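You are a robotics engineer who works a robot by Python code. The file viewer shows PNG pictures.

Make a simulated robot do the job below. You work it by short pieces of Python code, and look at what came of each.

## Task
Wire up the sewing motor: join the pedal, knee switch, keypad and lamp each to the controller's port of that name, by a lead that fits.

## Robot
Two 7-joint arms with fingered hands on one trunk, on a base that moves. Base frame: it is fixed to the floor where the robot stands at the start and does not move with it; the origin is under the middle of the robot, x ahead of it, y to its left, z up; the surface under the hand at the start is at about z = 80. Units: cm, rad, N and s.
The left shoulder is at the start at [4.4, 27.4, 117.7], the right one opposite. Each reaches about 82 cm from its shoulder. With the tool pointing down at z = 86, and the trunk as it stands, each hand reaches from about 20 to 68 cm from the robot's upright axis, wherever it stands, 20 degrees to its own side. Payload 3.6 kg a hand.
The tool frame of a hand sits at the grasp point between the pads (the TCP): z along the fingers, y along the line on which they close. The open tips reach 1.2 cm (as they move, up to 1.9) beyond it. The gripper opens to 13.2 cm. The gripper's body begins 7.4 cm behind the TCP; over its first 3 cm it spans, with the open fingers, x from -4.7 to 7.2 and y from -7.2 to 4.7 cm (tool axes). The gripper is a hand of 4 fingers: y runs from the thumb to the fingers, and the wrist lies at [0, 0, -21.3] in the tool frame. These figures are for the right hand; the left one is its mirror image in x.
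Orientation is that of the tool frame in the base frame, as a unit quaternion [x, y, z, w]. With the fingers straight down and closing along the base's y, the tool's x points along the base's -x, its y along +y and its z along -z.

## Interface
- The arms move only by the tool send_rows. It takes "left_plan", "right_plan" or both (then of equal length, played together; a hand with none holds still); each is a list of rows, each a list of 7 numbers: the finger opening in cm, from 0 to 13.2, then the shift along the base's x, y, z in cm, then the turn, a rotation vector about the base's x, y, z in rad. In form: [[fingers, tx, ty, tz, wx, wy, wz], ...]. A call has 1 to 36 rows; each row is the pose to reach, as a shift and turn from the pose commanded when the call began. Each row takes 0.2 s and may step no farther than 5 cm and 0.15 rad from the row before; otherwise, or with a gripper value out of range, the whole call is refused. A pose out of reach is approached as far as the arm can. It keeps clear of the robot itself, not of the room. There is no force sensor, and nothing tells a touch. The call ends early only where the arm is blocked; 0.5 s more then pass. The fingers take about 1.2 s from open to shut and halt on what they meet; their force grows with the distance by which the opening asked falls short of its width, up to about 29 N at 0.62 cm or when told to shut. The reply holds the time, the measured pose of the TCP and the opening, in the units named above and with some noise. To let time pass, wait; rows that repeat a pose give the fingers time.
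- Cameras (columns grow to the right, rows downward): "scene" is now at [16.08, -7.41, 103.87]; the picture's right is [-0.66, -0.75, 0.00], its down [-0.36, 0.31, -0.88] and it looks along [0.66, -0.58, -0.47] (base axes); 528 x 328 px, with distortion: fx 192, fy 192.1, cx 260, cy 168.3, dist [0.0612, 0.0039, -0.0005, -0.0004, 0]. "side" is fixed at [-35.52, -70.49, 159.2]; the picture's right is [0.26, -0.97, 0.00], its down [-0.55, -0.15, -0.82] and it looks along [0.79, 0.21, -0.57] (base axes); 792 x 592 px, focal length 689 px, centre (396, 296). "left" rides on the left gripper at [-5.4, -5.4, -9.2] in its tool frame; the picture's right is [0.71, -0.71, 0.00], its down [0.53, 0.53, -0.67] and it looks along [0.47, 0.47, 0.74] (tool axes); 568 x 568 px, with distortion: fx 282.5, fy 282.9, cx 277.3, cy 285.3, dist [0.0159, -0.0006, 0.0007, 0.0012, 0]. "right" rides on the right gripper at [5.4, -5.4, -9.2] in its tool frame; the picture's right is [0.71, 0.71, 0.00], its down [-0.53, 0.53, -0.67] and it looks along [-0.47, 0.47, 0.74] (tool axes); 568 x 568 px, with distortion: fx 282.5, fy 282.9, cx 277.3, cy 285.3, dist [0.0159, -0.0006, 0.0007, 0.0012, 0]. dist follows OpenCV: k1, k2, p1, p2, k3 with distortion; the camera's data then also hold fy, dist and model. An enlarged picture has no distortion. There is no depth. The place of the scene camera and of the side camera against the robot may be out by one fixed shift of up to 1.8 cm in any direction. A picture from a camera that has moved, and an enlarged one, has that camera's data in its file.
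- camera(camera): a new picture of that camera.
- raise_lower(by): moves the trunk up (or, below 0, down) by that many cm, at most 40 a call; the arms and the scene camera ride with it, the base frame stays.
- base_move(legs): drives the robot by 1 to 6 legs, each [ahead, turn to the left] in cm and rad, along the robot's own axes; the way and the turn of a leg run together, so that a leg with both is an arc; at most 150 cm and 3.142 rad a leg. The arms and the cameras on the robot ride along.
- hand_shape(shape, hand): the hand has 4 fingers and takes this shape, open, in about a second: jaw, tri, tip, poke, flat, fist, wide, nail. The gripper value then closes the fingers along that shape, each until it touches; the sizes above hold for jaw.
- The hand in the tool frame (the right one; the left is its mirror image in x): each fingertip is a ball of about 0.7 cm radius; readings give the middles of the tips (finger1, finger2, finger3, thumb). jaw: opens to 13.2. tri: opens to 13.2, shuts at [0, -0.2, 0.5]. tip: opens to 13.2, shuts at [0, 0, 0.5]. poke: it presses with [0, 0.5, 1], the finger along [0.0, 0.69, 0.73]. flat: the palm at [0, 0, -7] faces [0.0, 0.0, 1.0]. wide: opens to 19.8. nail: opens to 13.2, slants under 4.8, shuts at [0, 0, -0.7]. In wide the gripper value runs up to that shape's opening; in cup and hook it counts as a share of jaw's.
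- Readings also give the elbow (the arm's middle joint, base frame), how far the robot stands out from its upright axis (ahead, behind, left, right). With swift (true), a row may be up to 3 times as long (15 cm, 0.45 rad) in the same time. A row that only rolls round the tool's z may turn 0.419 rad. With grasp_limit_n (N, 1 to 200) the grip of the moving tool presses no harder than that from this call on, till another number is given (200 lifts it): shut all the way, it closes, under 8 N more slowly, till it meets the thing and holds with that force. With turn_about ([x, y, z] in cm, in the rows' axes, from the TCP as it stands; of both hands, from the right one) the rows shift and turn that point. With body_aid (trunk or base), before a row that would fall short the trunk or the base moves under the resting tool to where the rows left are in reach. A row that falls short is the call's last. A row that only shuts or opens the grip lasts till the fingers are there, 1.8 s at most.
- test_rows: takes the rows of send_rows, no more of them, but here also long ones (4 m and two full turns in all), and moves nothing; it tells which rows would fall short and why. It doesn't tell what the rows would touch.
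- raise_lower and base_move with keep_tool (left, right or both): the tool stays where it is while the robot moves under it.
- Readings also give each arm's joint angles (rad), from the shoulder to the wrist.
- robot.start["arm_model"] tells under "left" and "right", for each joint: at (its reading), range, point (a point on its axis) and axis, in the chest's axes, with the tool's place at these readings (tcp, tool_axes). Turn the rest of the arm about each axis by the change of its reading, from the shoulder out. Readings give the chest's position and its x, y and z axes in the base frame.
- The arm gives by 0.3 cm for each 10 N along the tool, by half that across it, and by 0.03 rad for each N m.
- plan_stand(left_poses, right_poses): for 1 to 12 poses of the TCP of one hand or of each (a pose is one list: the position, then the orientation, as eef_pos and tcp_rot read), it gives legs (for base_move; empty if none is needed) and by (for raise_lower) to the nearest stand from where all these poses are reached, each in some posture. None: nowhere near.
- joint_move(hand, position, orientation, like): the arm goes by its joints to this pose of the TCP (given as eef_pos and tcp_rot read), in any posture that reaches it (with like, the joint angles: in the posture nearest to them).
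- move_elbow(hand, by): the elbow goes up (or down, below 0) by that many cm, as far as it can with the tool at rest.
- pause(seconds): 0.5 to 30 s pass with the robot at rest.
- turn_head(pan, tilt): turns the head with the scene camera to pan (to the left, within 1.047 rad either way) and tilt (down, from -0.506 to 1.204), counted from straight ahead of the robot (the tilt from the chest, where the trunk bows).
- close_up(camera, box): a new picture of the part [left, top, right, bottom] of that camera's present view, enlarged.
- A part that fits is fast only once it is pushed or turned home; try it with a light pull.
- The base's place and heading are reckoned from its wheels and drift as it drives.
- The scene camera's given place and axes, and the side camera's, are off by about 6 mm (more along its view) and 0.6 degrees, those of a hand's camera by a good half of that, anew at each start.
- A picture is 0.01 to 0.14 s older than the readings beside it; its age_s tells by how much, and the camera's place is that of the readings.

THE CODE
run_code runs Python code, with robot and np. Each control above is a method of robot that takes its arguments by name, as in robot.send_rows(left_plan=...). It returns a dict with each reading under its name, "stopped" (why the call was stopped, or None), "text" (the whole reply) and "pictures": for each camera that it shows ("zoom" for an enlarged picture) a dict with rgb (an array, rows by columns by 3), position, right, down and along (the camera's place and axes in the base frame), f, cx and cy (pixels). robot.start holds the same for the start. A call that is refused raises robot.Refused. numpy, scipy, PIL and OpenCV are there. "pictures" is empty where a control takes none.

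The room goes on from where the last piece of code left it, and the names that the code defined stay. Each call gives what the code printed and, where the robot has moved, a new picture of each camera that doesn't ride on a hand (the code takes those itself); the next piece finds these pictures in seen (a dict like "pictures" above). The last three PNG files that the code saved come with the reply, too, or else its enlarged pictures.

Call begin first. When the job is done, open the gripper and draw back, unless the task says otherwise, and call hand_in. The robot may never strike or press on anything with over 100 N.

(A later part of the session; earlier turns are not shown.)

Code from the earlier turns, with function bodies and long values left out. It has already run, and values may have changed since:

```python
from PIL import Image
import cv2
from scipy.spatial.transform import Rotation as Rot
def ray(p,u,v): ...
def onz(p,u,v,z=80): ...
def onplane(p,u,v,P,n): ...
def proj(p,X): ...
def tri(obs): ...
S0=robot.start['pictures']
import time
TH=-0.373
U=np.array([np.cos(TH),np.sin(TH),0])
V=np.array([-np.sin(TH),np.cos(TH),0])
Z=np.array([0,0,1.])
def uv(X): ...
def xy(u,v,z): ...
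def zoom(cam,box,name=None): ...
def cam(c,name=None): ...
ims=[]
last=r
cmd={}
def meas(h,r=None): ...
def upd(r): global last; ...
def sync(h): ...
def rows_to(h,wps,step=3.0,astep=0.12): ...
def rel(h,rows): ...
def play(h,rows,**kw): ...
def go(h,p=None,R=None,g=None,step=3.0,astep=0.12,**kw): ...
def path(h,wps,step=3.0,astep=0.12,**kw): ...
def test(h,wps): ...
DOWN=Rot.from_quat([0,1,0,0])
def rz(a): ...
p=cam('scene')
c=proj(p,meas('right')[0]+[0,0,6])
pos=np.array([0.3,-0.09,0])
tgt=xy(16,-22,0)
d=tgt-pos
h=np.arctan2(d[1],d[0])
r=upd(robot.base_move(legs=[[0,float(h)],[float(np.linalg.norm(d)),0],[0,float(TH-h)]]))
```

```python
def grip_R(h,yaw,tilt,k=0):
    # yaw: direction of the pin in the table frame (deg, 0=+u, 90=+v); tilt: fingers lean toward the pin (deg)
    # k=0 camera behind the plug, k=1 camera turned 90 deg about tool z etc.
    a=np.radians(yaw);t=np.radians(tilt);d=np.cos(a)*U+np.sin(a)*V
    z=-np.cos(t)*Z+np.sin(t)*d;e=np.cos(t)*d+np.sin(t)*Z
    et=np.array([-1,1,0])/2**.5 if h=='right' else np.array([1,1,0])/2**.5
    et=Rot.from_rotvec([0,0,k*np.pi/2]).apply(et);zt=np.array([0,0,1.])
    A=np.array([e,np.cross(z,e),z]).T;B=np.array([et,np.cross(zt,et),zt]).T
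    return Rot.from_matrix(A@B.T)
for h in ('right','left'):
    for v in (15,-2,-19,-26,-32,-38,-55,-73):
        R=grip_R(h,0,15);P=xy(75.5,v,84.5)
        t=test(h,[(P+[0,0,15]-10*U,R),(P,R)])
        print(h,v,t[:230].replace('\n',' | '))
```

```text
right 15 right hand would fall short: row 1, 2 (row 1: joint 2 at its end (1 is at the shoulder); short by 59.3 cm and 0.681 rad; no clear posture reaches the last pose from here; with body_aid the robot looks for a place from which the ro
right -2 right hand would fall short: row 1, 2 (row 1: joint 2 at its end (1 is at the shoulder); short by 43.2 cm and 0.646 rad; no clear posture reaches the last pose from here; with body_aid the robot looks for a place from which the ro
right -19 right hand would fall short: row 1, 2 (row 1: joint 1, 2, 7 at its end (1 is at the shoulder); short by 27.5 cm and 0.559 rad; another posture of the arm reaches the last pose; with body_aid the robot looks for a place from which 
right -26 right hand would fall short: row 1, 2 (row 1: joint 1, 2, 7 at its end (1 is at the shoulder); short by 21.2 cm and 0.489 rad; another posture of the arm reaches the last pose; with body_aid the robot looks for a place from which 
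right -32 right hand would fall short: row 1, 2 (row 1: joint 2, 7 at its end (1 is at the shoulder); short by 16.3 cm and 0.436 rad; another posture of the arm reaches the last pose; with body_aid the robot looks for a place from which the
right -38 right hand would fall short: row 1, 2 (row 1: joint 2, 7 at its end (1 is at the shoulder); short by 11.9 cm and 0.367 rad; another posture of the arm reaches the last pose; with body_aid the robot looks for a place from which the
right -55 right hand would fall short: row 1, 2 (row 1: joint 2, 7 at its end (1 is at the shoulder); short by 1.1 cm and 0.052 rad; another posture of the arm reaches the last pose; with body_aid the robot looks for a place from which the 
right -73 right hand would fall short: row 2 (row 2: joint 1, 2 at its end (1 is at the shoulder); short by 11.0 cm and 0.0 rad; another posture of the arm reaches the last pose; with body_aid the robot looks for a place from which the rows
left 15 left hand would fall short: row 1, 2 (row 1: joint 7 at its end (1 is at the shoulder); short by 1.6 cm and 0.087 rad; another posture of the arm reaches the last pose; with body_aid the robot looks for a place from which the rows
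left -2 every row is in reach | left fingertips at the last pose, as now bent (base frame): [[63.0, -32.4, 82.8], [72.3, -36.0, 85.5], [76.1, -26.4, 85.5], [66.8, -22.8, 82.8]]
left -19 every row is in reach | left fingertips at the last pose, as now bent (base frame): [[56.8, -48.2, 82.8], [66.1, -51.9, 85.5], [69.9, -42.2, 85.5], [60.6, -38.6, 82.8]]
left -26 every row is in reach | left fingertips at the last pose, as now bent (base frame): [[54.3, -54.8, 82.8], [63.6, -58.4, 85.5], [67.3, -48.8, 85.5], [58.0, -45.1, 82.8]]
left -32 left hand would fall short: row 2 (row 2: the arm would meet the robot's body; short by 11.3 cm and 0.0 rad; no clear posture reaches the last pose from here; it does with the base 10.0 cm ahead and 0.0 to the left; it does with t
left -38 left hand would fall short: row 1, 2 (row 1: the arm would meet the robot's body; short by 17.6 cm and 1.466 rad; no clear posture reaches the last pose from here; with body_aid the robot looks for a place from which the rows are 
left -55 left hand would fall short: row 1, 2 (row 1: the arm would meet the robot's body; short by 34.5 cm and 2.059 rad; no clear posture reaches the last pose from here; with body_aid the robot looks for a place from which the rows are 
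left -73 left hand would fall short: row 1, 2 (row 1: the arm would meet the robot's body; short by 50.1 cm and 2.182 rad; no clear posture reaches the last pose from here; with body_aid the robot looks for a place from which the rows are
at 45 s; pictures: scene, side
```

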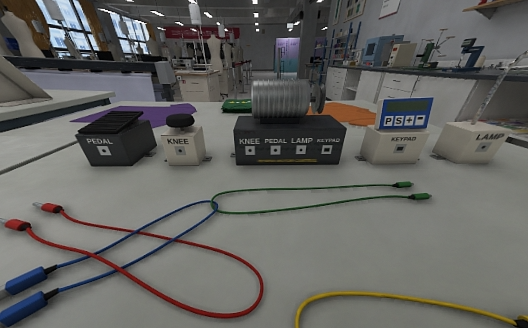

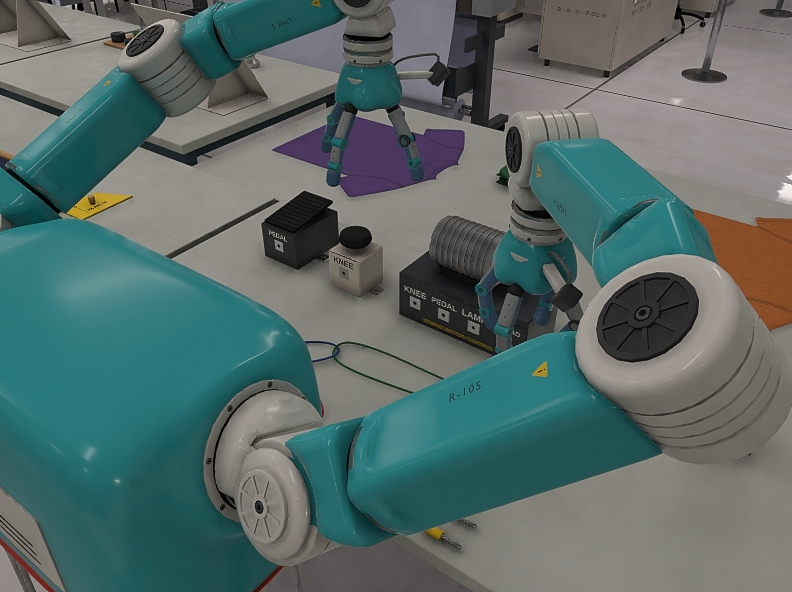

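```python
from scipy.optimize import least_squares
AM=robot.start['arm_model']
def chest():
    return np.array(last['chest position'],float),np.array(last['chest axes'],float).T
def _rod(a,t):
    K=np.array([[0,-a[2],a[1]],[a[2],0,-a[0]],[-a[1],a[0],0]]);return np.eye(3)+np.sin(t)*K+(1-np.cos(t))*K@K
def fk(h,q,ch=None,full=False):
    m=AM[h];R=np.eye(3);t=np.zeros(3);pts=[]
    for i in range(7):
        a=np.array(m['axis'][i]);a=a/np.linalg.norm(a);p=np.array(m['point'][i]);pts.append(R@p+t)
        Ri=_rod(a,q[i]-m['at'][i]);t=R@(p-Ri@p)+t;R=R@Ri
    c,C=ch or chest()
    P=C@(R@np.array(m['tcp'])+t)+c;M=C@R@np.array(m['tool_axes']).T
    if full: return P,M,[C@x+c for x in pts]
    return P,M
for h in ('left','right'):
    P,M=fk(h,last[h+'_joint angles']);print(P,meas(h)[0],(Rot.from_matrix(M)*meas(h)[1].inv()).magnitude())
def ik(h,P,R,q0,ch=None,w=0.02,center=0.0):
    lo,hi=np.array(AM[h]['range']).T;Rm=R.as_matrix();mid=(lo+hi)/2;half=(hi-lo)/2
    def f(q):
        p,M=fk(h,q,ch);E=M@Rm.T
        return np.r_[p-P,20*Rot.from_matrix(E).as_rotvec(),w*(q-q0),center*((q-mid)/half)**3]
    s=least_squares(f,np.clip(q0,lo+1e-3,hi-1e-3),bounds=(lo,hi),max_nfev=60)
    return s.x,np.linalg.norm(s.fun[:6]),np.min(np.minimum(s.x-lo,hi-s.x))
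qL=np.array(last['left_joint angles']);qR0=np.array([1.2,0.6,-0.5,1.2,-0.5,1.2,0])
t0=time.time()
for h in ('right','left'):
    for v in (15,-2,-19,-26,-32,-38,-55,-73):
        R=grip_R(h,0,15);P=xy(75.5,v,84.5)
        q,e,m=ik(h,P,R,qR0,center=0.3,w=0.001)
        print(h,v,q,round(e,2),round(m,2),'elbow',uv(fk(h,q,full=True)[2][3]))
print(time.time()-t0)
```

```text
[ 45.17 -44.05 123.61] [ 45.22 -44.17 123.37] 0.0026538330409796003
[ 25.9  -67.44 114.26] [ 25.83 -67.61 113.95] 0.002557885890085794
right 15 [ 1.64 -0.4  -1.57  0.37  1.43 -0.74  0.41] 16.15 0.0 elbow [ 42.87 -27.26 111.01]
right -2 [ 1.6  -0.37 -1.5   0.2   1.46 -0.99  0.16] 6.22 0.03 elbow [ 43.5  -28.03 110.53]
right -19 [ 1.48  0.05 -1.38  0.68  1.29 -1.23  0.19] 0.0 0.45 elbow [ 50.53 -39.71 110.65]
right -26 [ 1.43  0.32 -1.41  1.02  1.28 -1.23  0.27] 0.0 0.72 elbow [ 52.14 -47.97 111.16]
right -32 [ 1.39  0.49 -1.41  1.19  1.27 -1.21  0.26] 0.0 0.79 elbow [ 51.93 -53.7  111.49]
right -38 [ 1.34  0.65 -1.39  1.3   1.27 -1.2   0.21] 0.0 0.81 elbow [ 50.83 -58.69 111.65]
right -55 [ 1.69  0.92 -2.18  1.35 -1.25  0.66  3.  ] 0.02 0.0 elbow [ 48.47 -63.91 122.24]
right -73 [ 1.17  1.15 -1.41  1.01 -1.44  0.99  2.45] 0.0 0.55 elbow [ 42.38 -72.46 113.74]
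left 15 [ 1.09  0.98 -1.12  1.3  -1.85  1.19  2.91] 0.01 0.1 elbow [ 43.86  26.43 109.93]
left -2 [ 1.34  0.7  -1.42  1.31  1.3  -1.16  0.15] 0.0 0.84 elbow [ 49.73  17.4  112.19]
left -19 [ 1.45  0.23 -1.4   0.92  1.29 -1.23  0.23] 0.0 0.63 elbow [ 51.43   2.41 110.94]
left -26 [ 1.51 -0.1  -1.34  0.45  1.3  -1.21  0.08] 0.02 0.3 elbow [ 48.44  -7.43 110.51]
left -32 [ 1.57 -0.29 -1.42  0.2   1.41 -1.11  0.04] 2.13 0.12 elbow [ 45.24 -12.64 110.62]
left -38 [ 1.59 -0.35 -1.47  0.2   1.44 -1.03  0.11] 4.89 0.05 elbow [ 43.84 -14.33 110.57]
left -55 [ 1.64 -0.4  -1.57  0.36  1.44 -0.78  0.37] 14.35 0.0 elbow [ 42.76 -15.61 110.97]
left -73 [ 1.67 -0.4  -1.57  0.5   1.36 -0.57  0.57] 26.89 0.0 elbow [ 42.72 -15.83 111.69]
2.9301035404205322
at 45 s; pictures: none, as the robot has not moved
```

```python
qG=np.array([1.34,0.7,-1.42,1.31,1.3,-1.16,0.15])
def jm(h,P,R,like=None,dry=False):
    q,e,m=ik(h,P,R,qG if like is None else like,center=0.3,w=0.001)
    print(h,'ik',q,round(e,2),round(m,2))
    if dry: return q
    r=upd(robot.joint_move(hand=h,position=[float(x) for x in P],orientation=[float(x) for x in R.as_quat()],like=[float(x) for x in q]))
    sync(h);print('now',uv(meas(h)[0]),last[h+'_joint angles'])
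    return q
jm('left',xy(58,13,81),grip_R('left',70,12),dry=True)
jm('left',xy(58,12,105),grip_R('left',70,12),dry=True)
jm('left',xy(58,12,112),grip_R('left',70,0))
go('left',xy(58,12,94),grip_R('left',70,12),8)
p1=cam('left','a')
print(last['text'])
```

```text
left ik [ 1.17  1.18 -1.5   1.95  1.2  -1.3   1.54] 0.0 0.57
left ik [ 1.88  1.38 -1.65  2.02  1.76 -1.53  1.4 ] 0.0 0.47
left ik [ 1.95  1.44 -1.58  1.84  2.02 -1.62  1.2 ] 0.0 0.39
now [ 58.1   12.   111.95] [1.89, 1.44, -1.494, 1.841, 2.007, -1.655, 1.215]
time: 52.6
left_eef_pos: [58.16, -9.89, 94.07]
left_tcp_rot: [0.68, 0.725, 0.105, -0.005]
left_finger_gap: 7.65
left_shape: jaw
left_fingertips: [[-4.3, -0.06, 0.49], [0.06, 4.33, 0.43], [4.28, -0.01, 0.46], [0.02, -4.72, 0.64]]
left_joint angles: [1.63, 1.316, -1.681, 2.079, 1.529, -1.368, 1.513]
left_elbow: [47.85, 13.04, 124.31]
right_eef_pos: [25.83, -67.61, 113.97]
right_tcp_rot: [0.181, 0.983, 0.0, 0.0]
right_finger_gap: 5.94
right_shape: jaw
right_fingertips: [[3.69, 0.01, 0.54], [0.05, 3.75, 0.48], [-3.64, 0.06, 0.38], [0.0, -3.74, 0.6]]
right_joint angles: [-0.447, 2.281, 0.909, 2.028, -0.85, 1.529, 2.363]
right_elbow: [-1.45, -77.67, 134.89]
left joints allow a turn about the tool's z of: [4.363, -1.396]
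trunk travel left (down, up): [-42.4, 25.2]
robot x, y, heading: [7.53, -26.42, -0.365]
stands out: [47.9, 26.0, 58.8, 58.8]
chest position: [8.1, -26.57, 114.65]
chest axes: [[0.9339, -0.3563, -0.0294], [0.3565, 0.9343, 0.0], [0.0274, -0.0105, 0.9996]]
head pan, tilt: [-0.002, 0.499]
at 53 s; pictures: scene, side, a.png
```

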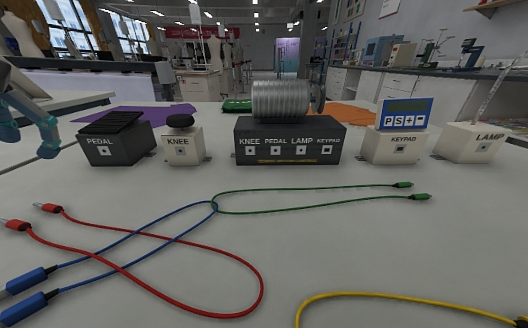

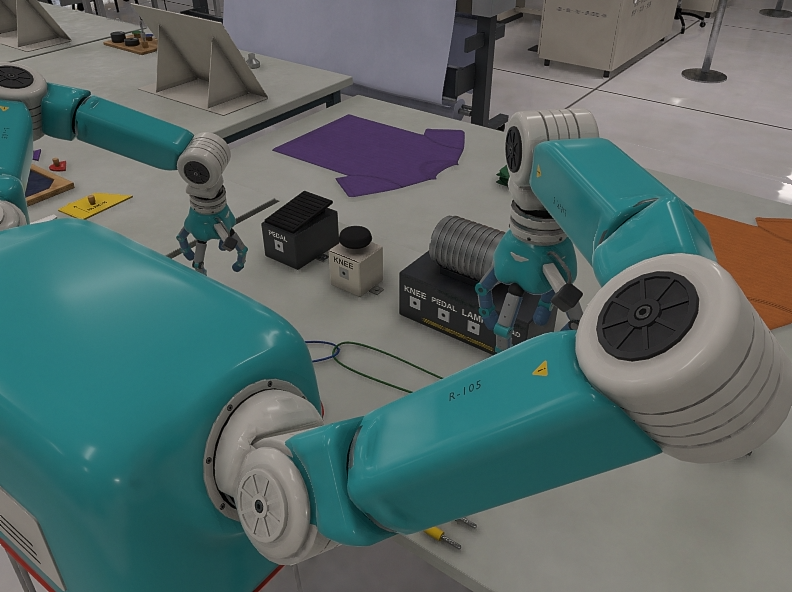

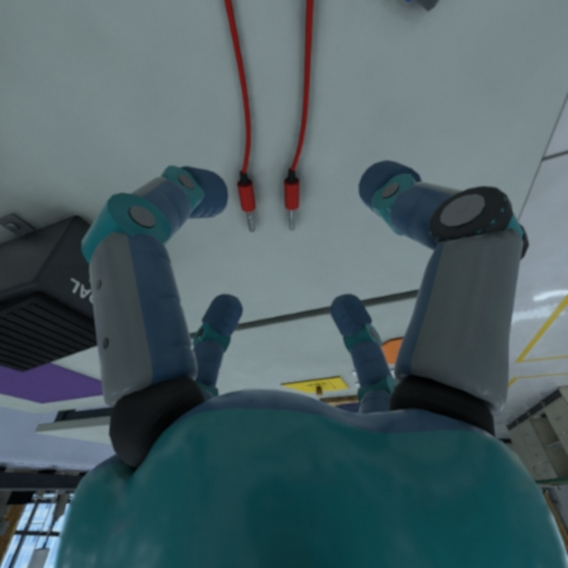

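```python
from PIL import ImageDraw
def campose(h):
    # hand camera as dict from the last readings
    P,R=meas(h);s=-1 if h=='left' else 1;b=S0[h];P0,R0=meas(h,robot.start)
    D=R*R0.inv()
    return dict(position=P+D.apply(b['position']-P0),right=D.apply(b['right']),down=D.apply(b['down']),along=D.apply(b['along']),f=b['f'],fy=b['fy'],cx=b['cx'],cy=b['cy'],dist=b['dist'])
def zoomat(c,X,half=50,name=None):
    p=campose(c) if c in ('left','right') else cam(c)
    u,v=proj(p,X);H,W=S0[c]['rgb'].shape[:2];hx=half*W/H
    u=np.clip(u,hx,W-hx);v=np.clip(v,half,H-half)
    return zoom(c,[round(u-hx),round(v-half),round(u+hx),round(v+half)],name)
def warp(p,O,a,b,ra,rb,res=40,grid=1,lab=True):
    # picture of the plane O+s*a+t*b ; s runs to the right over ra, t runs downward over rb
    s=np.linspace(ra[0],ra[1],int(abs(ra[1]-ra[0])*res)+1);t=np.linspace(rb[0],rb[1],int(abs(rb[1]-rb[0])*res)+1)
    Sg,Tg=np.meshgrid(s,t);X=O+Sg[...,None]*a+Tg[...,None]*b
    m=proj(p,X.reshape(-1,3)).reshape(len(t),len(s),2).astype(np.float32)
    im=Image.fromarray(cv2.remap(p['rgb'],m[...,0],m[...,1],cv2.INTER_CUBIC));d=ImageDraw.Draw(im,'RGBA')
    if grid:
        for x in np.arange(np.ceil(min(ra)/grid)*grid,max(ra)+1e-6,grid):
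            px=abs(x-ra[0])*res;d.line([(px,0),(px,im.size[1])],fill=(255,255,0,70));d.text((px+2,2),f'{x:g}',fill=(255,255,0))
        for y in np.arange(np.ceil(min(rb)/grid)*grid,max(rb)+1e-6,grid):
            py=abs(y-rb[0])*res;d.line([(0,py),(im.size[0],py)],fill=(255,255,0,70));d.text((2,py+2),f'{y:g}',fill=(255,255,0))
    return np.array(im)
def top(p,u,v,z,r=5,res=50,grid=1): return warp(p,z*Z,V,U,(v+r,v-r),(u+r,u-r),res,grid)
def face(p,u,v,z,r=3,res=80,grid=1): return warp(p,u*U,V,Z,(v+r,v-r),(z+r,z-r),res,grid)
def save(name,*ims):
    H=max(i.shape[0] for i in ims)
    Image.fromarray(np.hstack([np.pad(i,((0,H-i.shape[0]),(0,0),(0,0))) for i in ims])).save(name+'.png')
X=xy(60,16,80.8)
go('left',xy(53,13,90),g=13.2)
za=zoomat('left',X,70)
go('left',xy(63,9,90))
zb=zoomat('left',X,70)
save('a',za['rgb'],zb['rgb'])
save('b',top(za,60,16,80.8),top(zb,60,16,80.8))
```

```text
at 55 s; pictures: scene, side, a.png, b.png
```

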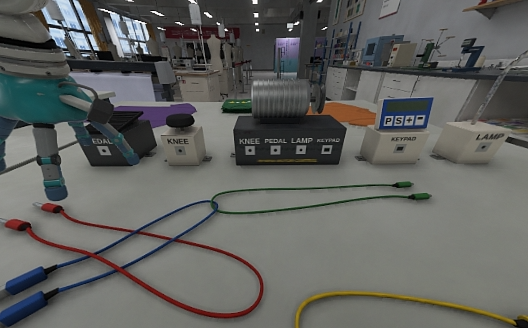

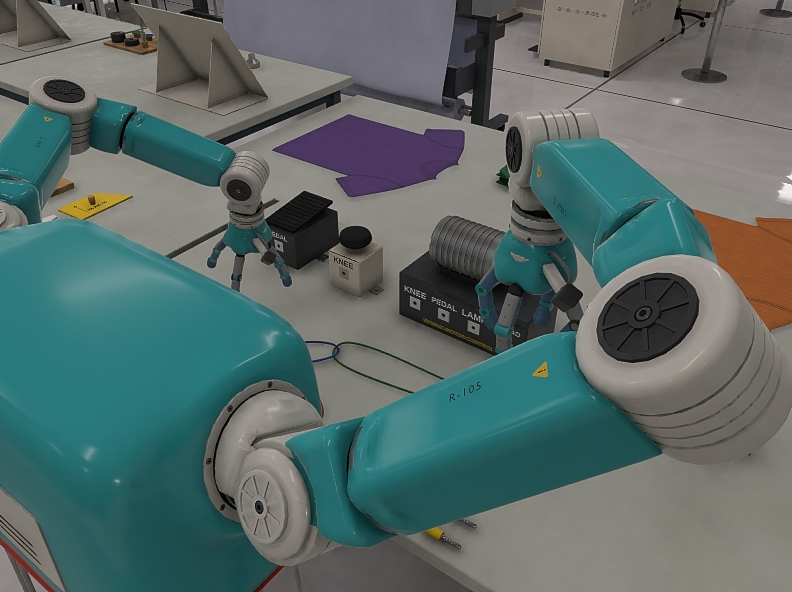

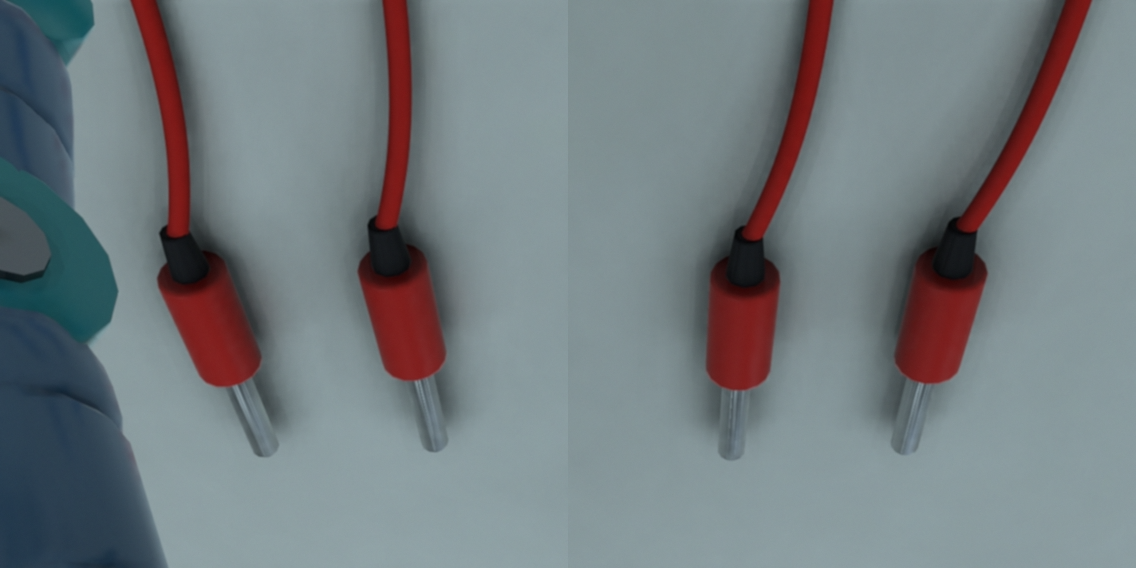

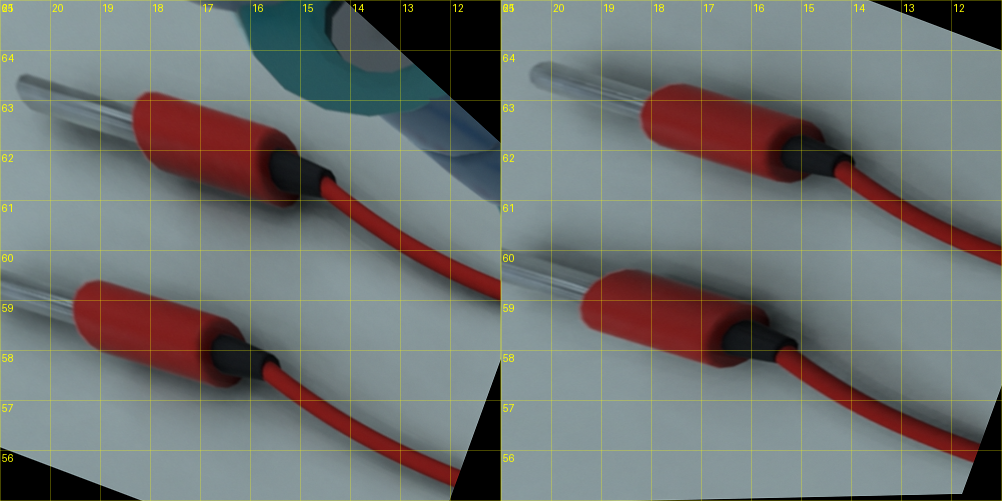

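```python
PORT={'pedal':[78.3,16,84.5],'knee':[78.3,-2.3,84.5],'KNEE':[78.5,-19.3,84.5],'PEDAL':[78.5,-25.5,84.5],'LAMP':[78.5,-32,84.5],'KEYPAD':[78.5,-38.4,84.5],'keypad':[78.5,-55,84.5],'lamp':[78.3,-73,84.5]}
go('left',xy(58,8,98))
go('left',xy(62,-2,90),grip_R('left',0,25))
p=cam('left','a')
ims=[]
for n in ('pedal','knee','KNEE'):
    z=zoomat('left',xy(*PORT[n]),48);ims.append(face(z,*PORT[n],r=3,res=70))
save('b',*ims)
```

```text
at 59 s; pictures: scene, side, a.png, b.png
```

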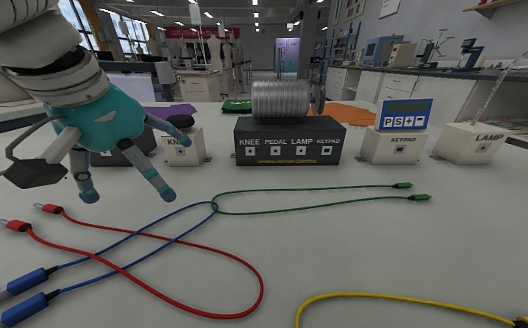

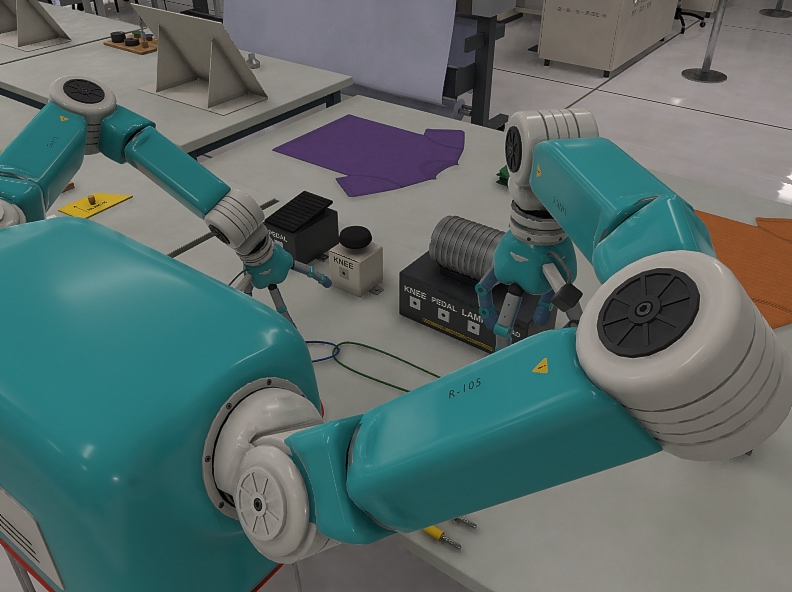

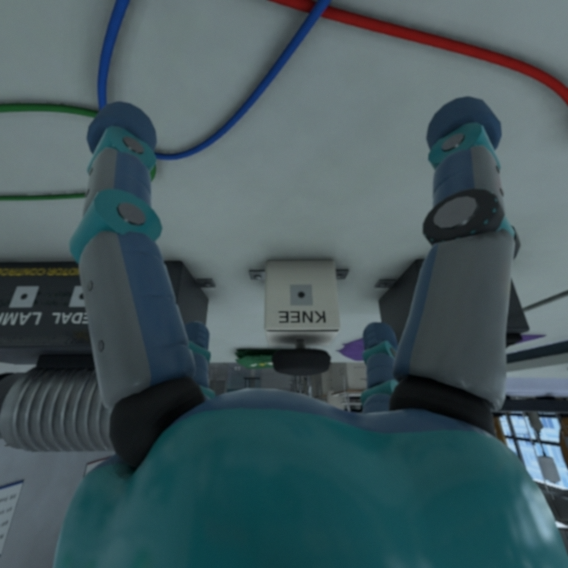

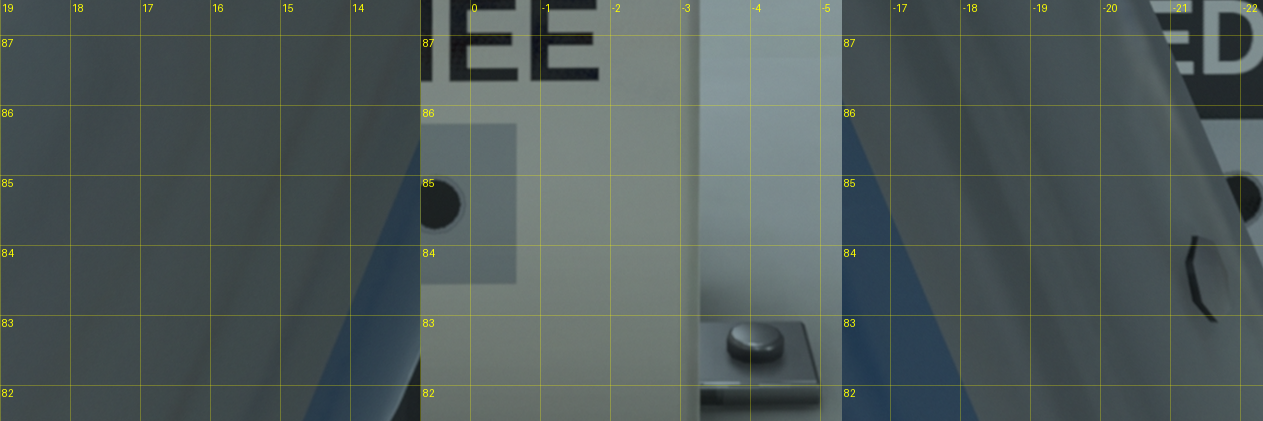

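```python
def findhole(p,n,r=3.0,res=60,dbg=None):
    u,v,z=PORT[n];im=face(p,u,v,z,r=r,res=res,grid=0);g=cv2.GaussianBlur(im.astype(np.float32).mean(2),(0,0),1.0)
    best=None
    for frac in (0.5,):
      for thr in np.arange(25,110,6):
        m=(g<thr).astype(np.uint8);N,L,st,ce=cv2.connectedComponentsWithStats(m)
        for i in range(1,N):
            x,y,w,h,a=st[i];A=a/res**2;rect=n.lower()=='keypad'
            if x==0 or y==0 or x+w>=g.shape[1] or y+h>=g.shape[0]: continue
            if rect: ok=0.6<A<1.5 and 1.2<w/h<2.0 and a/(w*h)>0.82
            else: ok=0.18<A<0.62 and 0.78<w/h<1.28 and 0.72<a/(w*h)<0.84
            if not ok: continue
            mk=(L==i).astype(np.uint8);ring=(cv2.dilate(mk,cv2.getStructuringElement(cv2.MORPH_ELLIPSE,(int(res*0.7)|1,)*2))-cv2.dilate(mk,cv2.getStructuringElement(cv2.MORPH_ELLIPSE,(int(res*0.3)|1,)*2)))>0
            gi=np.median(g[mk>0]);go_=np.median(g[ring])
            if go_<gi*1.8 or g[ring].std()>0.12*go_: continue
            s=abs(thr-(gi+go_)/2)
            if best is None or s<best[0]: best=(s,ce[i],w/res,h/res,A)
    if best is None: return None
    _,c,w,h,A=best;X=xy(u,v+r-c[0]/res,z+r-c[1]/res)
    return dict(px=proj(p,X),X=X,w=w,h=h,A=A)
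for n in PORT: PORT[n][1]+=3.0
PORT['pedal'][1]=18.5
OBS={'left':[],'right':[]}
def survey(h,names,half=48):
    out=[]
    for n in names:
        cp=campose(h);X=xy(*PORT[n]);q=proj(cp,X)
        if (X-cp['position'])@cp['along']<3 or not(30<q[0]<538 and 20<q[1]<385): continue
        z=zoomat(h,X,half);f=findhole(z,n)
        if f is None: continue
        zz={k:v for k,v in z.items() if k!='rgb'}
        OBS[h].append((n,zz,f['px'],meas(h)));out.append((n,uv(f['X'])[1:].round(2).tolist(),round(2*np.sqrt(f['A']/np.pi),3)))
    print(out)
def look_R(h,yaw,tilt,roll=0):
    R=grip_R(h,yaw,tilt);s=-1 if h=='left' else 1
    ax=R.apply([-0.47*s,0.47,0.74]);ax/=np.linalg.norm(ax)
    return Rot.from_rotvec(ax*np.radians(roll))*R
names=list(PORT)
for (u,v,z,yaw,tilt,roll) in [(62,-2,90,0,25,0),(66,12,92,0,15,0),(64,18,92,-20,15,0),(60,12,94,25,20,0),(62,4,96,-35,10,0),(64,-6,95,30,10,0),(66,-14,92,0,15,0),(60,-8,94,-25,20,0),(60,0,98,0,10,35),(60,0,98,0,10,-35),(60,6,102,0,-10,0),(60,-10,94,0,35,0)]:
    go('left',xy(u,v,z),look_R('left',yaw,tilt,roll));upd(robot.pause(seconds=0.5))
    survey('left',names)
```

```text
[('knee', [0.55, 84.67], np.float64(0.711))]
[('pedal', [18.39, 84.54], np.float64(0.729))]
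[('pedal', [18.74, 84.75], np.float64(0.719)), ('KNEE', [-14.19, 84.87], np.float64(0.705)), ('PEDAL', [-19.95, 84.9], np.float64(0.698))]
[('pedal', [18.35, 84.51], np.float64(0.742))]
[('knee', [1.01, 85.46], np.float64(0.687)), ('KNEE', [-15.14, 85.48], np.float64(0.705))]
[('knee', [0.25, 84.81], np.float64(0.717))]
[('KNEE', [-16.5, 84.77], np.float64(0.719)), ('PEDAL', [-22.49, 84.81], np.float64(0.715)), ('KEYPAD', [-34.28, 84.91], np.float64(1.145))]
[('KNEE', [-16.06, 84.99], np.float64(0.712)), ('PEDAL', [-22.04, 85.05], np.float64(0.718)), ('LAMP', [-27.96, 85.11], np.float64(0.623))]
[('pedal', [17.83, 85.38], np.float64(0.738)), ('knee', [0.62, 85.5], np.float64(0.693))]
[('knee', [0.43, 84.51], np.float64(0.715)), ('KNEE', [-16.2, 84.55], np.float64(0.723)), ('LAMP', [-28.18, 84.7], np.float64(0.637)), ('KEYPAD', [-34.09, 84.77], np.float64(1.178))]
[('knee', [1.04, 85.3], np.float64(0.693)), ('PEDAL', [-21.36, 85.41], np.float64(0.71))]
[('pedal', [17.81, 84.53], np.float64(0.752)), ('knee', [0.21, 84.67], np.float64(0.707)), ('KNEE', [-16.42, 84.72], np.float64(0.719)), ('PEDAL', [-22.45, 84.77], np.float64(0.716)), ('KEYPAD', [-34.36, 84.85], np.float64(1.149))]
at 85 s; pictures: scene, side, 165_zoom.png, 166_zoom.png, 167_zoom.png
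```

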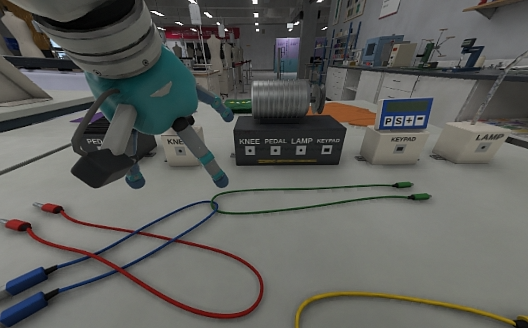

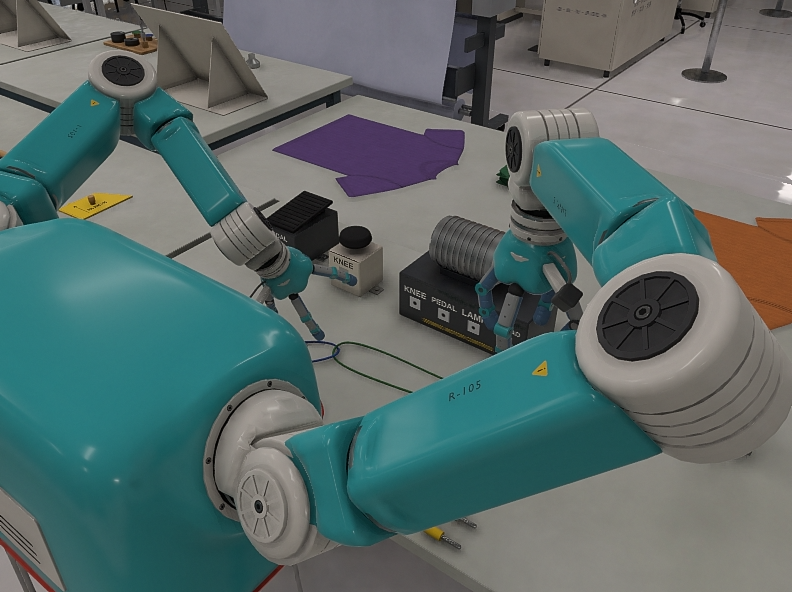

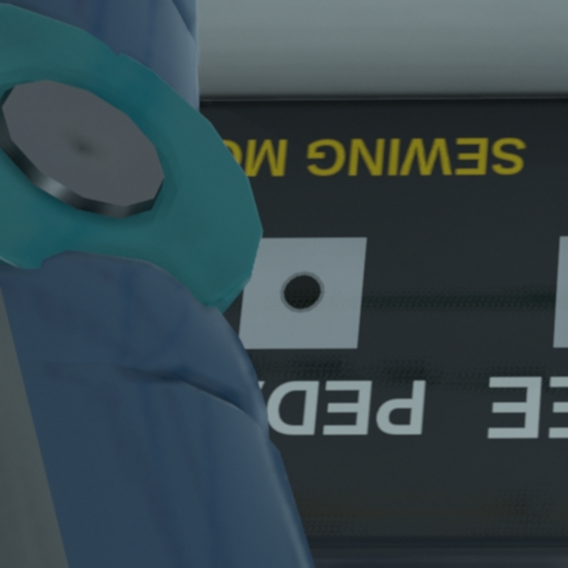

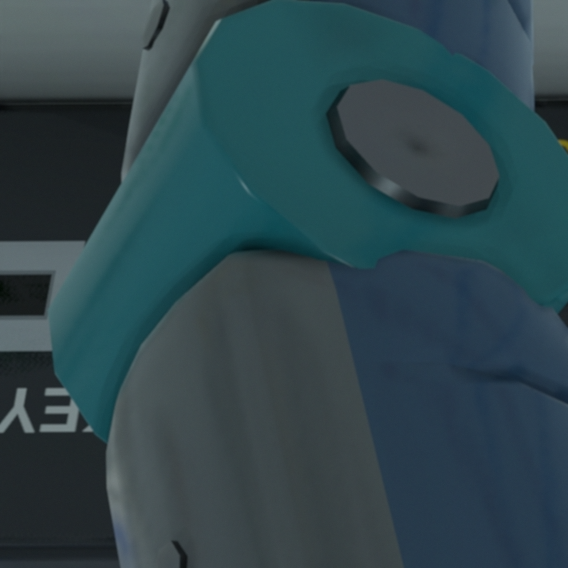

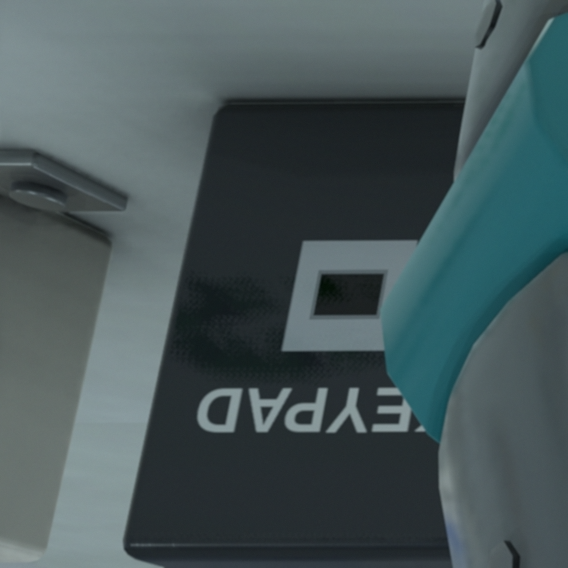

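```python
CAL={'left':np.zeros(6),'right':np.zeros(6)}
def fixcam(p,pose,c):
    R=pose[1];q=dict(p);D=Rot.from_rotvec(R.apply(c[3:]))
    q['position']=np.array(p['position'])+R.apply(c[:3])
    for k in ('right','down','along'): q[k]=D.apply(p[k])
    return q
def bundle(hands,prior=True):
    ns=sorted({o[0] for h in hands for o in OBS[h]})
    def f(x):
        res=[]
        for j,h in enumerate(hands):
            c=x[6*j:6*j+6]
            for n,p,px,pose in OBS[h]:
                X=x[6*len(hands)+3*ns.index(n):][:3];q=fixcam(p,pose,c)
                res+=list((proj(q,X)-px)/q['f']*np.linalg.norm(X-q['position'])/0.04)
            res+=list(c[:3]/0.25)+list(c[3:]/0.005)
        return np.array(res)
    x0=np.r_[np.zeros(6*len(hands)),np.ravel([xy(*PORT[n]) for n in ns])]
    s=least_squares(f,x0,loss='soft_l1');cov=np.linalg.inv(s.jac.T@s.jac);sd_=np.sqrt(np.diag(cov))
    print('rms cm',np.sqrt(np.mean(s.fun**2))*0.04)
    for j,h in enumerate(hands):
        CAL[h]=s.x[6*j:6*j+6];print(h,CAL[h][:3],np.degrees(CAL[h][3:]),'+-',sd_[6*j:6*j+3],np.degrees(sd_[6*j+3:6*j+6]))
    for i,n in enumerate(ns):
        k=6*len(hands)+3*i;PORT[n]=list(uv(s.x[k:k+3]));print(n,np.array(PORT[n]),sd_[k:k+3])
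bundle(['left'])
```

```text
rms cm 0.05598642629276569
left [-0.35  0.29 -0.4 ] [-0.11 -0.31  0.32] +- [0.1  0.08 0.09] [0.12 0.13 0.08]
KEYPAD [ 79.94 -36.57  84.31] [0.1  0.22 0.09]
KNEE [ 79.7  -17.41  84.31] [0.06 0.08 0.06]
LAMP [ 79.74 -30.08  84.43] [0.2  0.46 0.23]
PEDAL [ 79.78 -23.78  84.28] [0.06 0.08 0.07]
knee [79.42 -0.01 84.39] [0.06 0.05 0.07]
pedal [79.19 18.   84.33] [0.1  0.05 0.08]
at 85 s; pictures: none, as the robot has not moved
```

```python
go('left',xy(56,14,104),grip_R('left',20,10))
go('right',xy(50,-58,118),g=13.2)
jm('right',xy(58,-55,114),grip_R('right',0,10))
go('right',xy(62,-55,94),grip_R('right',0,20))
for (u,v,z,yaw,tilt,roll) in [(63,-55,91,0,25,0),(64,-66,92,-10,15,0),(62,-70,93,20,15,0),(60,-58,94,-25,20,0),(62,-48,96,35,10,0),(64,-44,95,-30,10,0),(66,-36,92,0,15,0),(66,-27,91,0,15,0),(60,-30,94,25,20,0),(60,-42,98,0,10,35),(60,-42,98,0,10,-35),(58,-46,102,0,-10,0),(60,-34,94,0,35,0)]:
    go('right',xy(u,v,z),look_R('right',yaw,tilt,roll));upd(robot.pause(seconds=0.5))
    survey('right',names)
go('right',xy(56,-50,102),grip_R('right',0,15))
bundle(['left','right'])
p=cam('right','a')
```

```text
right ik [ 1.95  1.53 -1.48  1.97  1.93 -1.57  0.06] 0.0 0.44
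now [ 58.   -55.06 113.99] [1.909, 1.534, -1.419, 1.974, 1.927, -1.599, 0.07]
[('LAMP', [-30.77, 84.62], np.float64(0.667)), ('keypad', [-54.18, 85.43], np.float64(1.128))]
[('lamp', [-71.32, 85.65], np.float64(0.596))]
[('PEDAL', [-23.82, 84.33], np.float64(0.786)), ('LAMP', [-30.43, 84.46], np.float64(0.681)), ('lamp', [-71.95, 85.93], np.float64(0.602))]
[('keypad', [-54.23, 85.44], np.float64(1.145)), ('lamp', [-70.71, 85.76], np.float64(0.594))]
[('PEDAL', [-23.83, 84.54], np.float64(0.764)), ('LAMP', [-30.29, 84.68], np.float64(0.665)), ('KEYPAD', [-36.53, 84.65], np.float64(1.236))]
[('LAMP', [-30.54, 84.39], np.float64(0.67)), ('keypad', [-53.09, 85.72], np.float64(1.117))]
[('LAMP', [-30.36, 84.77], np.float64(0.667)), ('KEYPAD', [-36.63, 84.75], np.float64(1.222))]
[('KNEE', [-17.62, 84.6], np.float64(0.753)), ('PEDAL', [-23.93, 84.65], np.float64(0.755)), ('LAMP', [-30.21, 84.76], np.float64(0.66)), ('KEYPAD', [-36.51, 84.75], np.float64(1.223))]
[('KNEE', [-17.45, 84.64], np.float64(0.761)), ('PEDAL', [-23.76, 84.69], np.float64(0.756)), ('LAMP', [-30.07, 84.81], np.float64(0.665)), ('KEYPAD', [-36.33, 84.8], np.float64(1.228))]
[('PEDAL', [-24.07, 84.36], np.float64(0.766)), ('LAMP', [-30.47, 84.48], np.float64(0.662)), ('KEYPAD', [-36.78, 84.44], np.float64(1.237)), ('keypad', [-53.27, 85.76], np.float64(1.133))]
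[('LAMP', [-30.31, 84.75], np.float64(0.668)), ('KEYPAD', [-36.57, 84.72], np.float64(1.221)), ('keypad', [-53.01, 86.03], np.float64(1.136))]
[('KNEE', [-17.64, 84.29], np.float64(0.769)), ('keypad', [-53.49, 86.32], np.float64(1.128))]
[('PEDAL', [-24.02, 84.7], np.float64(0.751)), ('LAMP', [-30.37, 84.79], np.float64(0.66)), ('KEYPAD', [-36.69, 84.79], np.float64(1.235))]
rms cm 0.056396606527685196
left [-0.19  0.24 -0.52] [-0.16 -0.49  0.44] +- [0.08 0.07 0.07] [0.11 0.11 0.07]
right [ 0.63 -0.16 -0.15] [-0.12 -0.05  0.46] +- [0.07 0.05 0.06] [0.07 0.1  0.08]
KEYPAD [ 79.79 -36.48  84.49] [0.04 0.03 0.04]
KNEE [ 79.61 -17.33  84.44] [0.04 0.04 0.04]
LAMP [ 79.72 -30.09  84.5 ] [0.04 0.03 0.03]
PEDAL [ 79.65 -23.68  84.46] [0.04 0.03 0.03]
keypad [ 80.12 -53.92  84.46] [0.07 0.05 0.06]
knee [79.42  0.02 84.47] [0.07 0.04 0.07]
lamp [ 80.27 -71.83  84.51] [0.09 0.07 0.07]
pedal [79.27 18.03 84.36] [0.09 0.04 0.07]
at 126 s; pictures: scene, side, a.png
```

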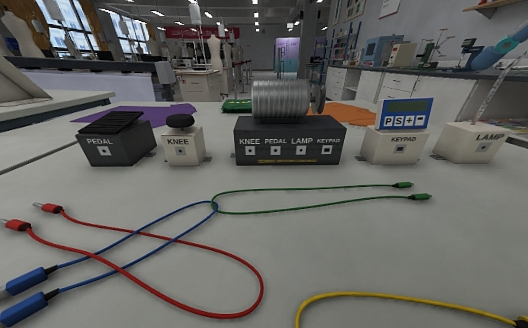

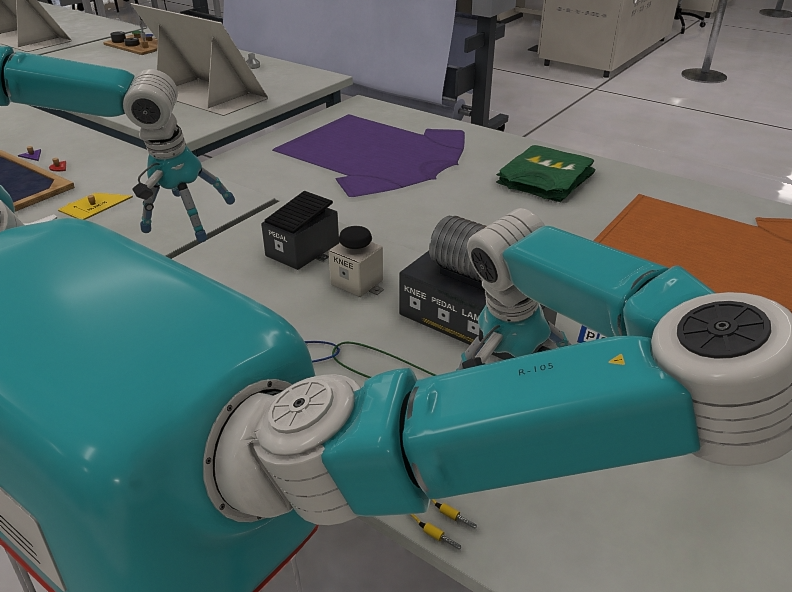

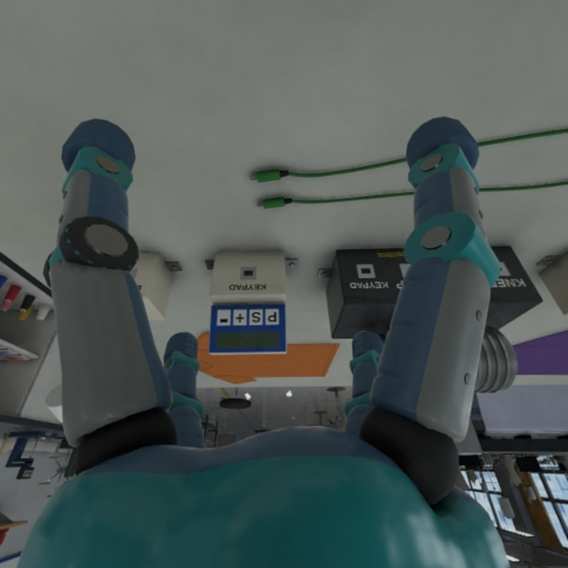

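```python
PW={n:xy(*PORT[n]) for n in PORT}
TH=-0.3618
U=np.array([np.cos(TH),np.sin(TH),0]);V=np.array([-np.sin(TH),np.cos(TH),0])
for n in PORT: PORT[n]=list(uv(PW[n]));print(n,np.array(PORT[n]))
_zoom,_cam,_campose,_zoomat=zoom,cam,campose,zoomat
def cz(c,X,half=50,name=None):
    p=zoomat(c,X,half,name)
    return fixcam(p,meas(c),CAL[c]) if c in CAL else p
def cc(c,name=None):
    p=cam(c,name)
    return fixcam(p,meas(c),CAL[c]) if c in CAL else p
X=xy(60,17,80.8)
go('left',xy(54,14,90),grip_R('left',72,12));upd(robot.pause(seconds=0.5))
za=cz('left',X,75)
go('left',xy(62,11,90));upd(robot.pause(seconds=0.5))
zb=cz('left',X,75)
save('b',top(za,60.5,17,80.75,res=60),top(zb,60.5,17,80.75,res=60))
```

```text
pedal [79.46 17.14 84.36]
knee [79.42 -0.87 84.47]
KNEE [ 79.41 -18.22  84.44]
PEDAL [ 79.38 -24.57  84.46]
LAMP [ 79.37 -30.99  84.5 ]
KEYPAD [ 79.37 -37.37  84.49]
keypad [ 79.51 -54.82  84.46]
lamp [ 79.46 -72.73  84.51]
at 130 s; pictures: scene, side, b.png
```

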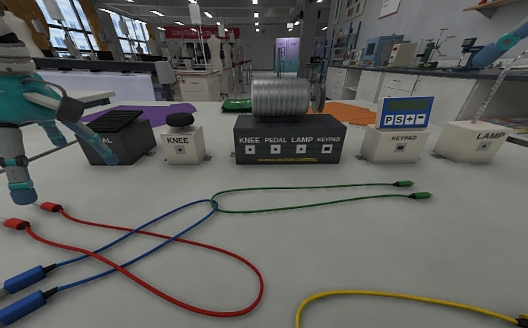

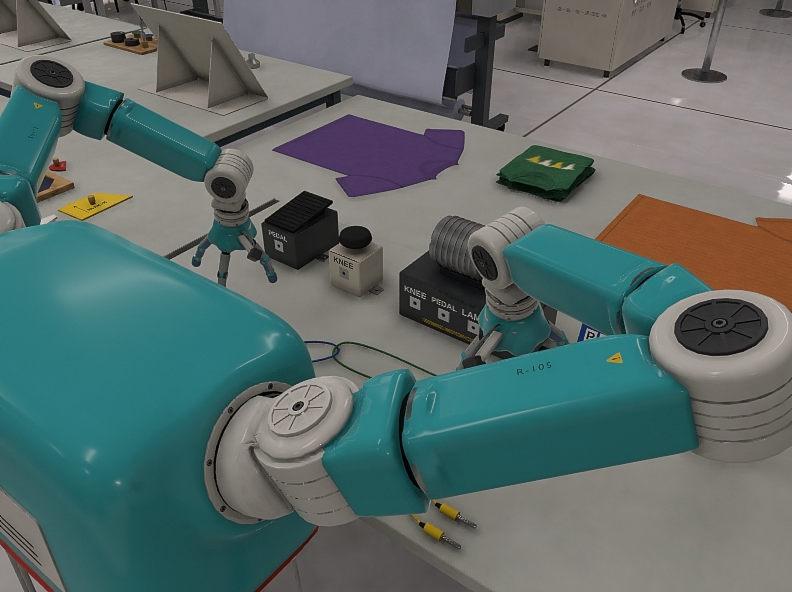

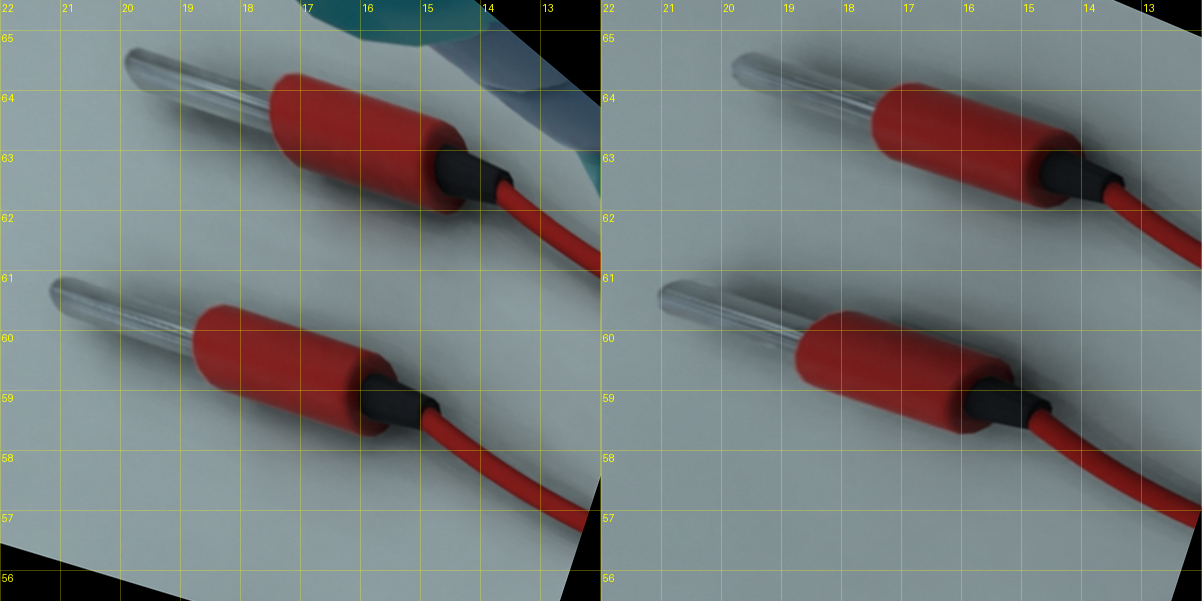

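```python
def dvec(yaw): a=np.radians(yaw);return np.cos(a)*U+np.sin(a)*V
def pinch_off(yaw,tilt,a=1.45):
    # vector from the TCP to the middle between the two lower fingertips
    t=np.radians(tilt);d=dvec(yaw);z=-np.cos(t)*Z+np.sin(t)*d;e=np.cos(t)*d+np.sin(t)*Z
    return 0.5*z-a*e
def best_ik(h,P,R,n=6,seed=0):
    rng=np.random.default_rng(seed);out=[]
    for i in range(n):
        q0=qG.copy();q0[4:]=rng.uniform([-2.5,-1.8,-2.8],[2.5,1.8,2.8])
        q,e,m=ik(h,P,R,q0,center=0.3,w=0.001)
        if e<0.1 and not any(np.abs(q-o[0]).max()<0.3 for o in out): out.append((q,m))
    return sorted(out,key=lambda o:-o[1])
for k in (1,2,3):
    for nm,(u,v,z,yaw) in dict(r2=(59.2,16.5,80.75,72),PEDAL=(76,-24.6,84.5,0),pedal=(76,17,84.5,0)).items():
        R=grip_R('left',yaw,52,k);P=xy(u,v,z)-pinch_off(yaw,52)
        for q,m in best_ik('left',P,R): print(k,nm,q,round(m,2),'elbow',uv(fk('left',q,full=True)[2][3]))
print(last['left_joint angles'])
```

```text
1 r2 [ 1.53  0.83 -2.14  1.91 -2.14  1.6   0.51] 0.41 elbow [ 49.29  19.41 117.13]
1 r2 [ 1.58  0.8  -2.19  1.91  1.03 -1.55 -2.61] 0.37 elbow [ 49.7   18.45 117.98]
1 r2 [ 0.21 -0.12 -0.01  1.88  2.15  1.66 -1.33] 0.28 elbow [27.31  2.24 84.59]
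1 PEDAL [ 1.02  0.07 -0.99  1.24  0.02 -1.32  2.03] 0.47 elbow [46.45  1.11 98.22]
1 PEDAL [ 1.66  0.15 -1.92  1.25 -2.41  1.04 -0.38] 0.45 elbow [ 51.45  -1.94 115.06]
1 PEDAL [ 0.75 -0.22 -0.5   1.23  2.73  1.24 -1.54] 0.14 elbow [39.72 -4.62 92.89]
1 pedal [ 0.56  1.05 -0.68  1.7   0.49 -0.81  1.67] 0.81 elbow [ 34.53  30.93 102.08]
1 pedal [ 0.56  1.05 -0.68  1.7  -2.65  0.81 -1.48] 0.21 elbow [ 34.5   30.89 101.95]
1 pedal [ 1.76  1.   -2.55  1.7  -0.15 -0.56 -2.87] 0.01 elbow [ 46.25  22.86 123.99]
2 r2 [ 1.5   0.84 -2.09  1.91 -2.16  1.63  2.06] 0.38 elbow [ 48.99  20.05 116.49]
2 r2 [ 1.47  0.86 -2.05  1.91  0.95 -1.66 -1.11] 0.35 elbow [ 48.65  20.69 115.81]
2 PEDAL [ 1.5   0.19 -1.7   1.25  0.57 -1.15 -2.11] 0.59 elbow [ 51.53   0.36 111.23]
2 PEDAL [ 1.65  0.15 -1.92  1.25 -2.42  1.05  1.18] 0.44 elbow [ 51.46  -1.89 114.98]
2 PEDAL [ 0.68 -0.37 -0.29  1.22 -0.59 -1.15  3.  ] 0.0 elbow [36.88 -8.04 92.55]
2 pedal [ 1.27  1.25 -1.76  1.72  0.25 -0.58 -2.19] 0.8 elbow [ 40.51  30.42 116.05]
2 pedal [ 0.41  0.16  0.34  1.69  0.23 -1.2   2.15] 0.56 elbow [34.01 10.97 87.21]
2 pedal [ 0.52  1.01 -0.61  1.7  -2.65  0.84  0.03] 0.21 elbow [ 34.14  30.43 100.75]
3 r2 [ 1.47  0.86 -2.05  1.91  0.95 -1.66  0.46] 0.35 elbow [ 48.63  20.72 115.77]
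3 PEDAL [ 1.3   0.19 -1.42  1.25  0.37 -1.25 -0.76] 0.59 elbow [ 50.41   1.94 105.88]
3 PEDAL [ 1.48  0.19 -1.67  1.25 -2.59  1.17  2.58] 0.27 elbow [ 51.47   0.6  110.64]
3 pedal [ 0.75  1.18 -1.    1.71  0.45 -0.72 -1.21] 0.8 elbow [ 36.25  31.96 106.97]
3 pedal [ 0.49  0.96 -0.53  1.7  -2.65  0.87  1.53] 0.21 elbow [33.74 29.74 99.29]
[1.74, 1.155, -1.946, 1.881, 1.576, -1.173, 1.504]
at 130 s; pictures: none, as the robot has not moved
```

```python
TILT=52
rear=xy(58.95,15.8,80.75);yaw=72.2;pin_pt=rear+0.8*dvec(yaw)
Pg=pin_pt-pinch_off(yaw,TILT);Rg=grip_R('left',yaw,TILT,2)
path('left',[(xy(59,14,96),grip_R('left',yaw,20,0),4.2),(None,grip_R('left',yaw,25,3)),(None,grip_R('left',yaw,30,2)),(Pg+[0,0,10],Rg)])
go('left',Pg+[0,0,4])
upd(robot.turn_head(pan=0.8,tilt=0.6))
a=cc('left');b=cz('scene',pin_pt+[0,0,3]-3*dvec(yaw),45)
save('a',a['rgb'],b['rgb'])
print(last['left_joint angles'],last['left_fingertips'])
```

```text
[1.688, 0.862, -2.203, 1.995, 1.084, -1.567, -1.063] [[-2.86, 0.06, 0.47], [-0.01, 2.76, 0.41], [2.77, -0.02, 0.59], [0.03, -2.81, 0.55]]
at 141 s; pictures: scene, side, a.png
```

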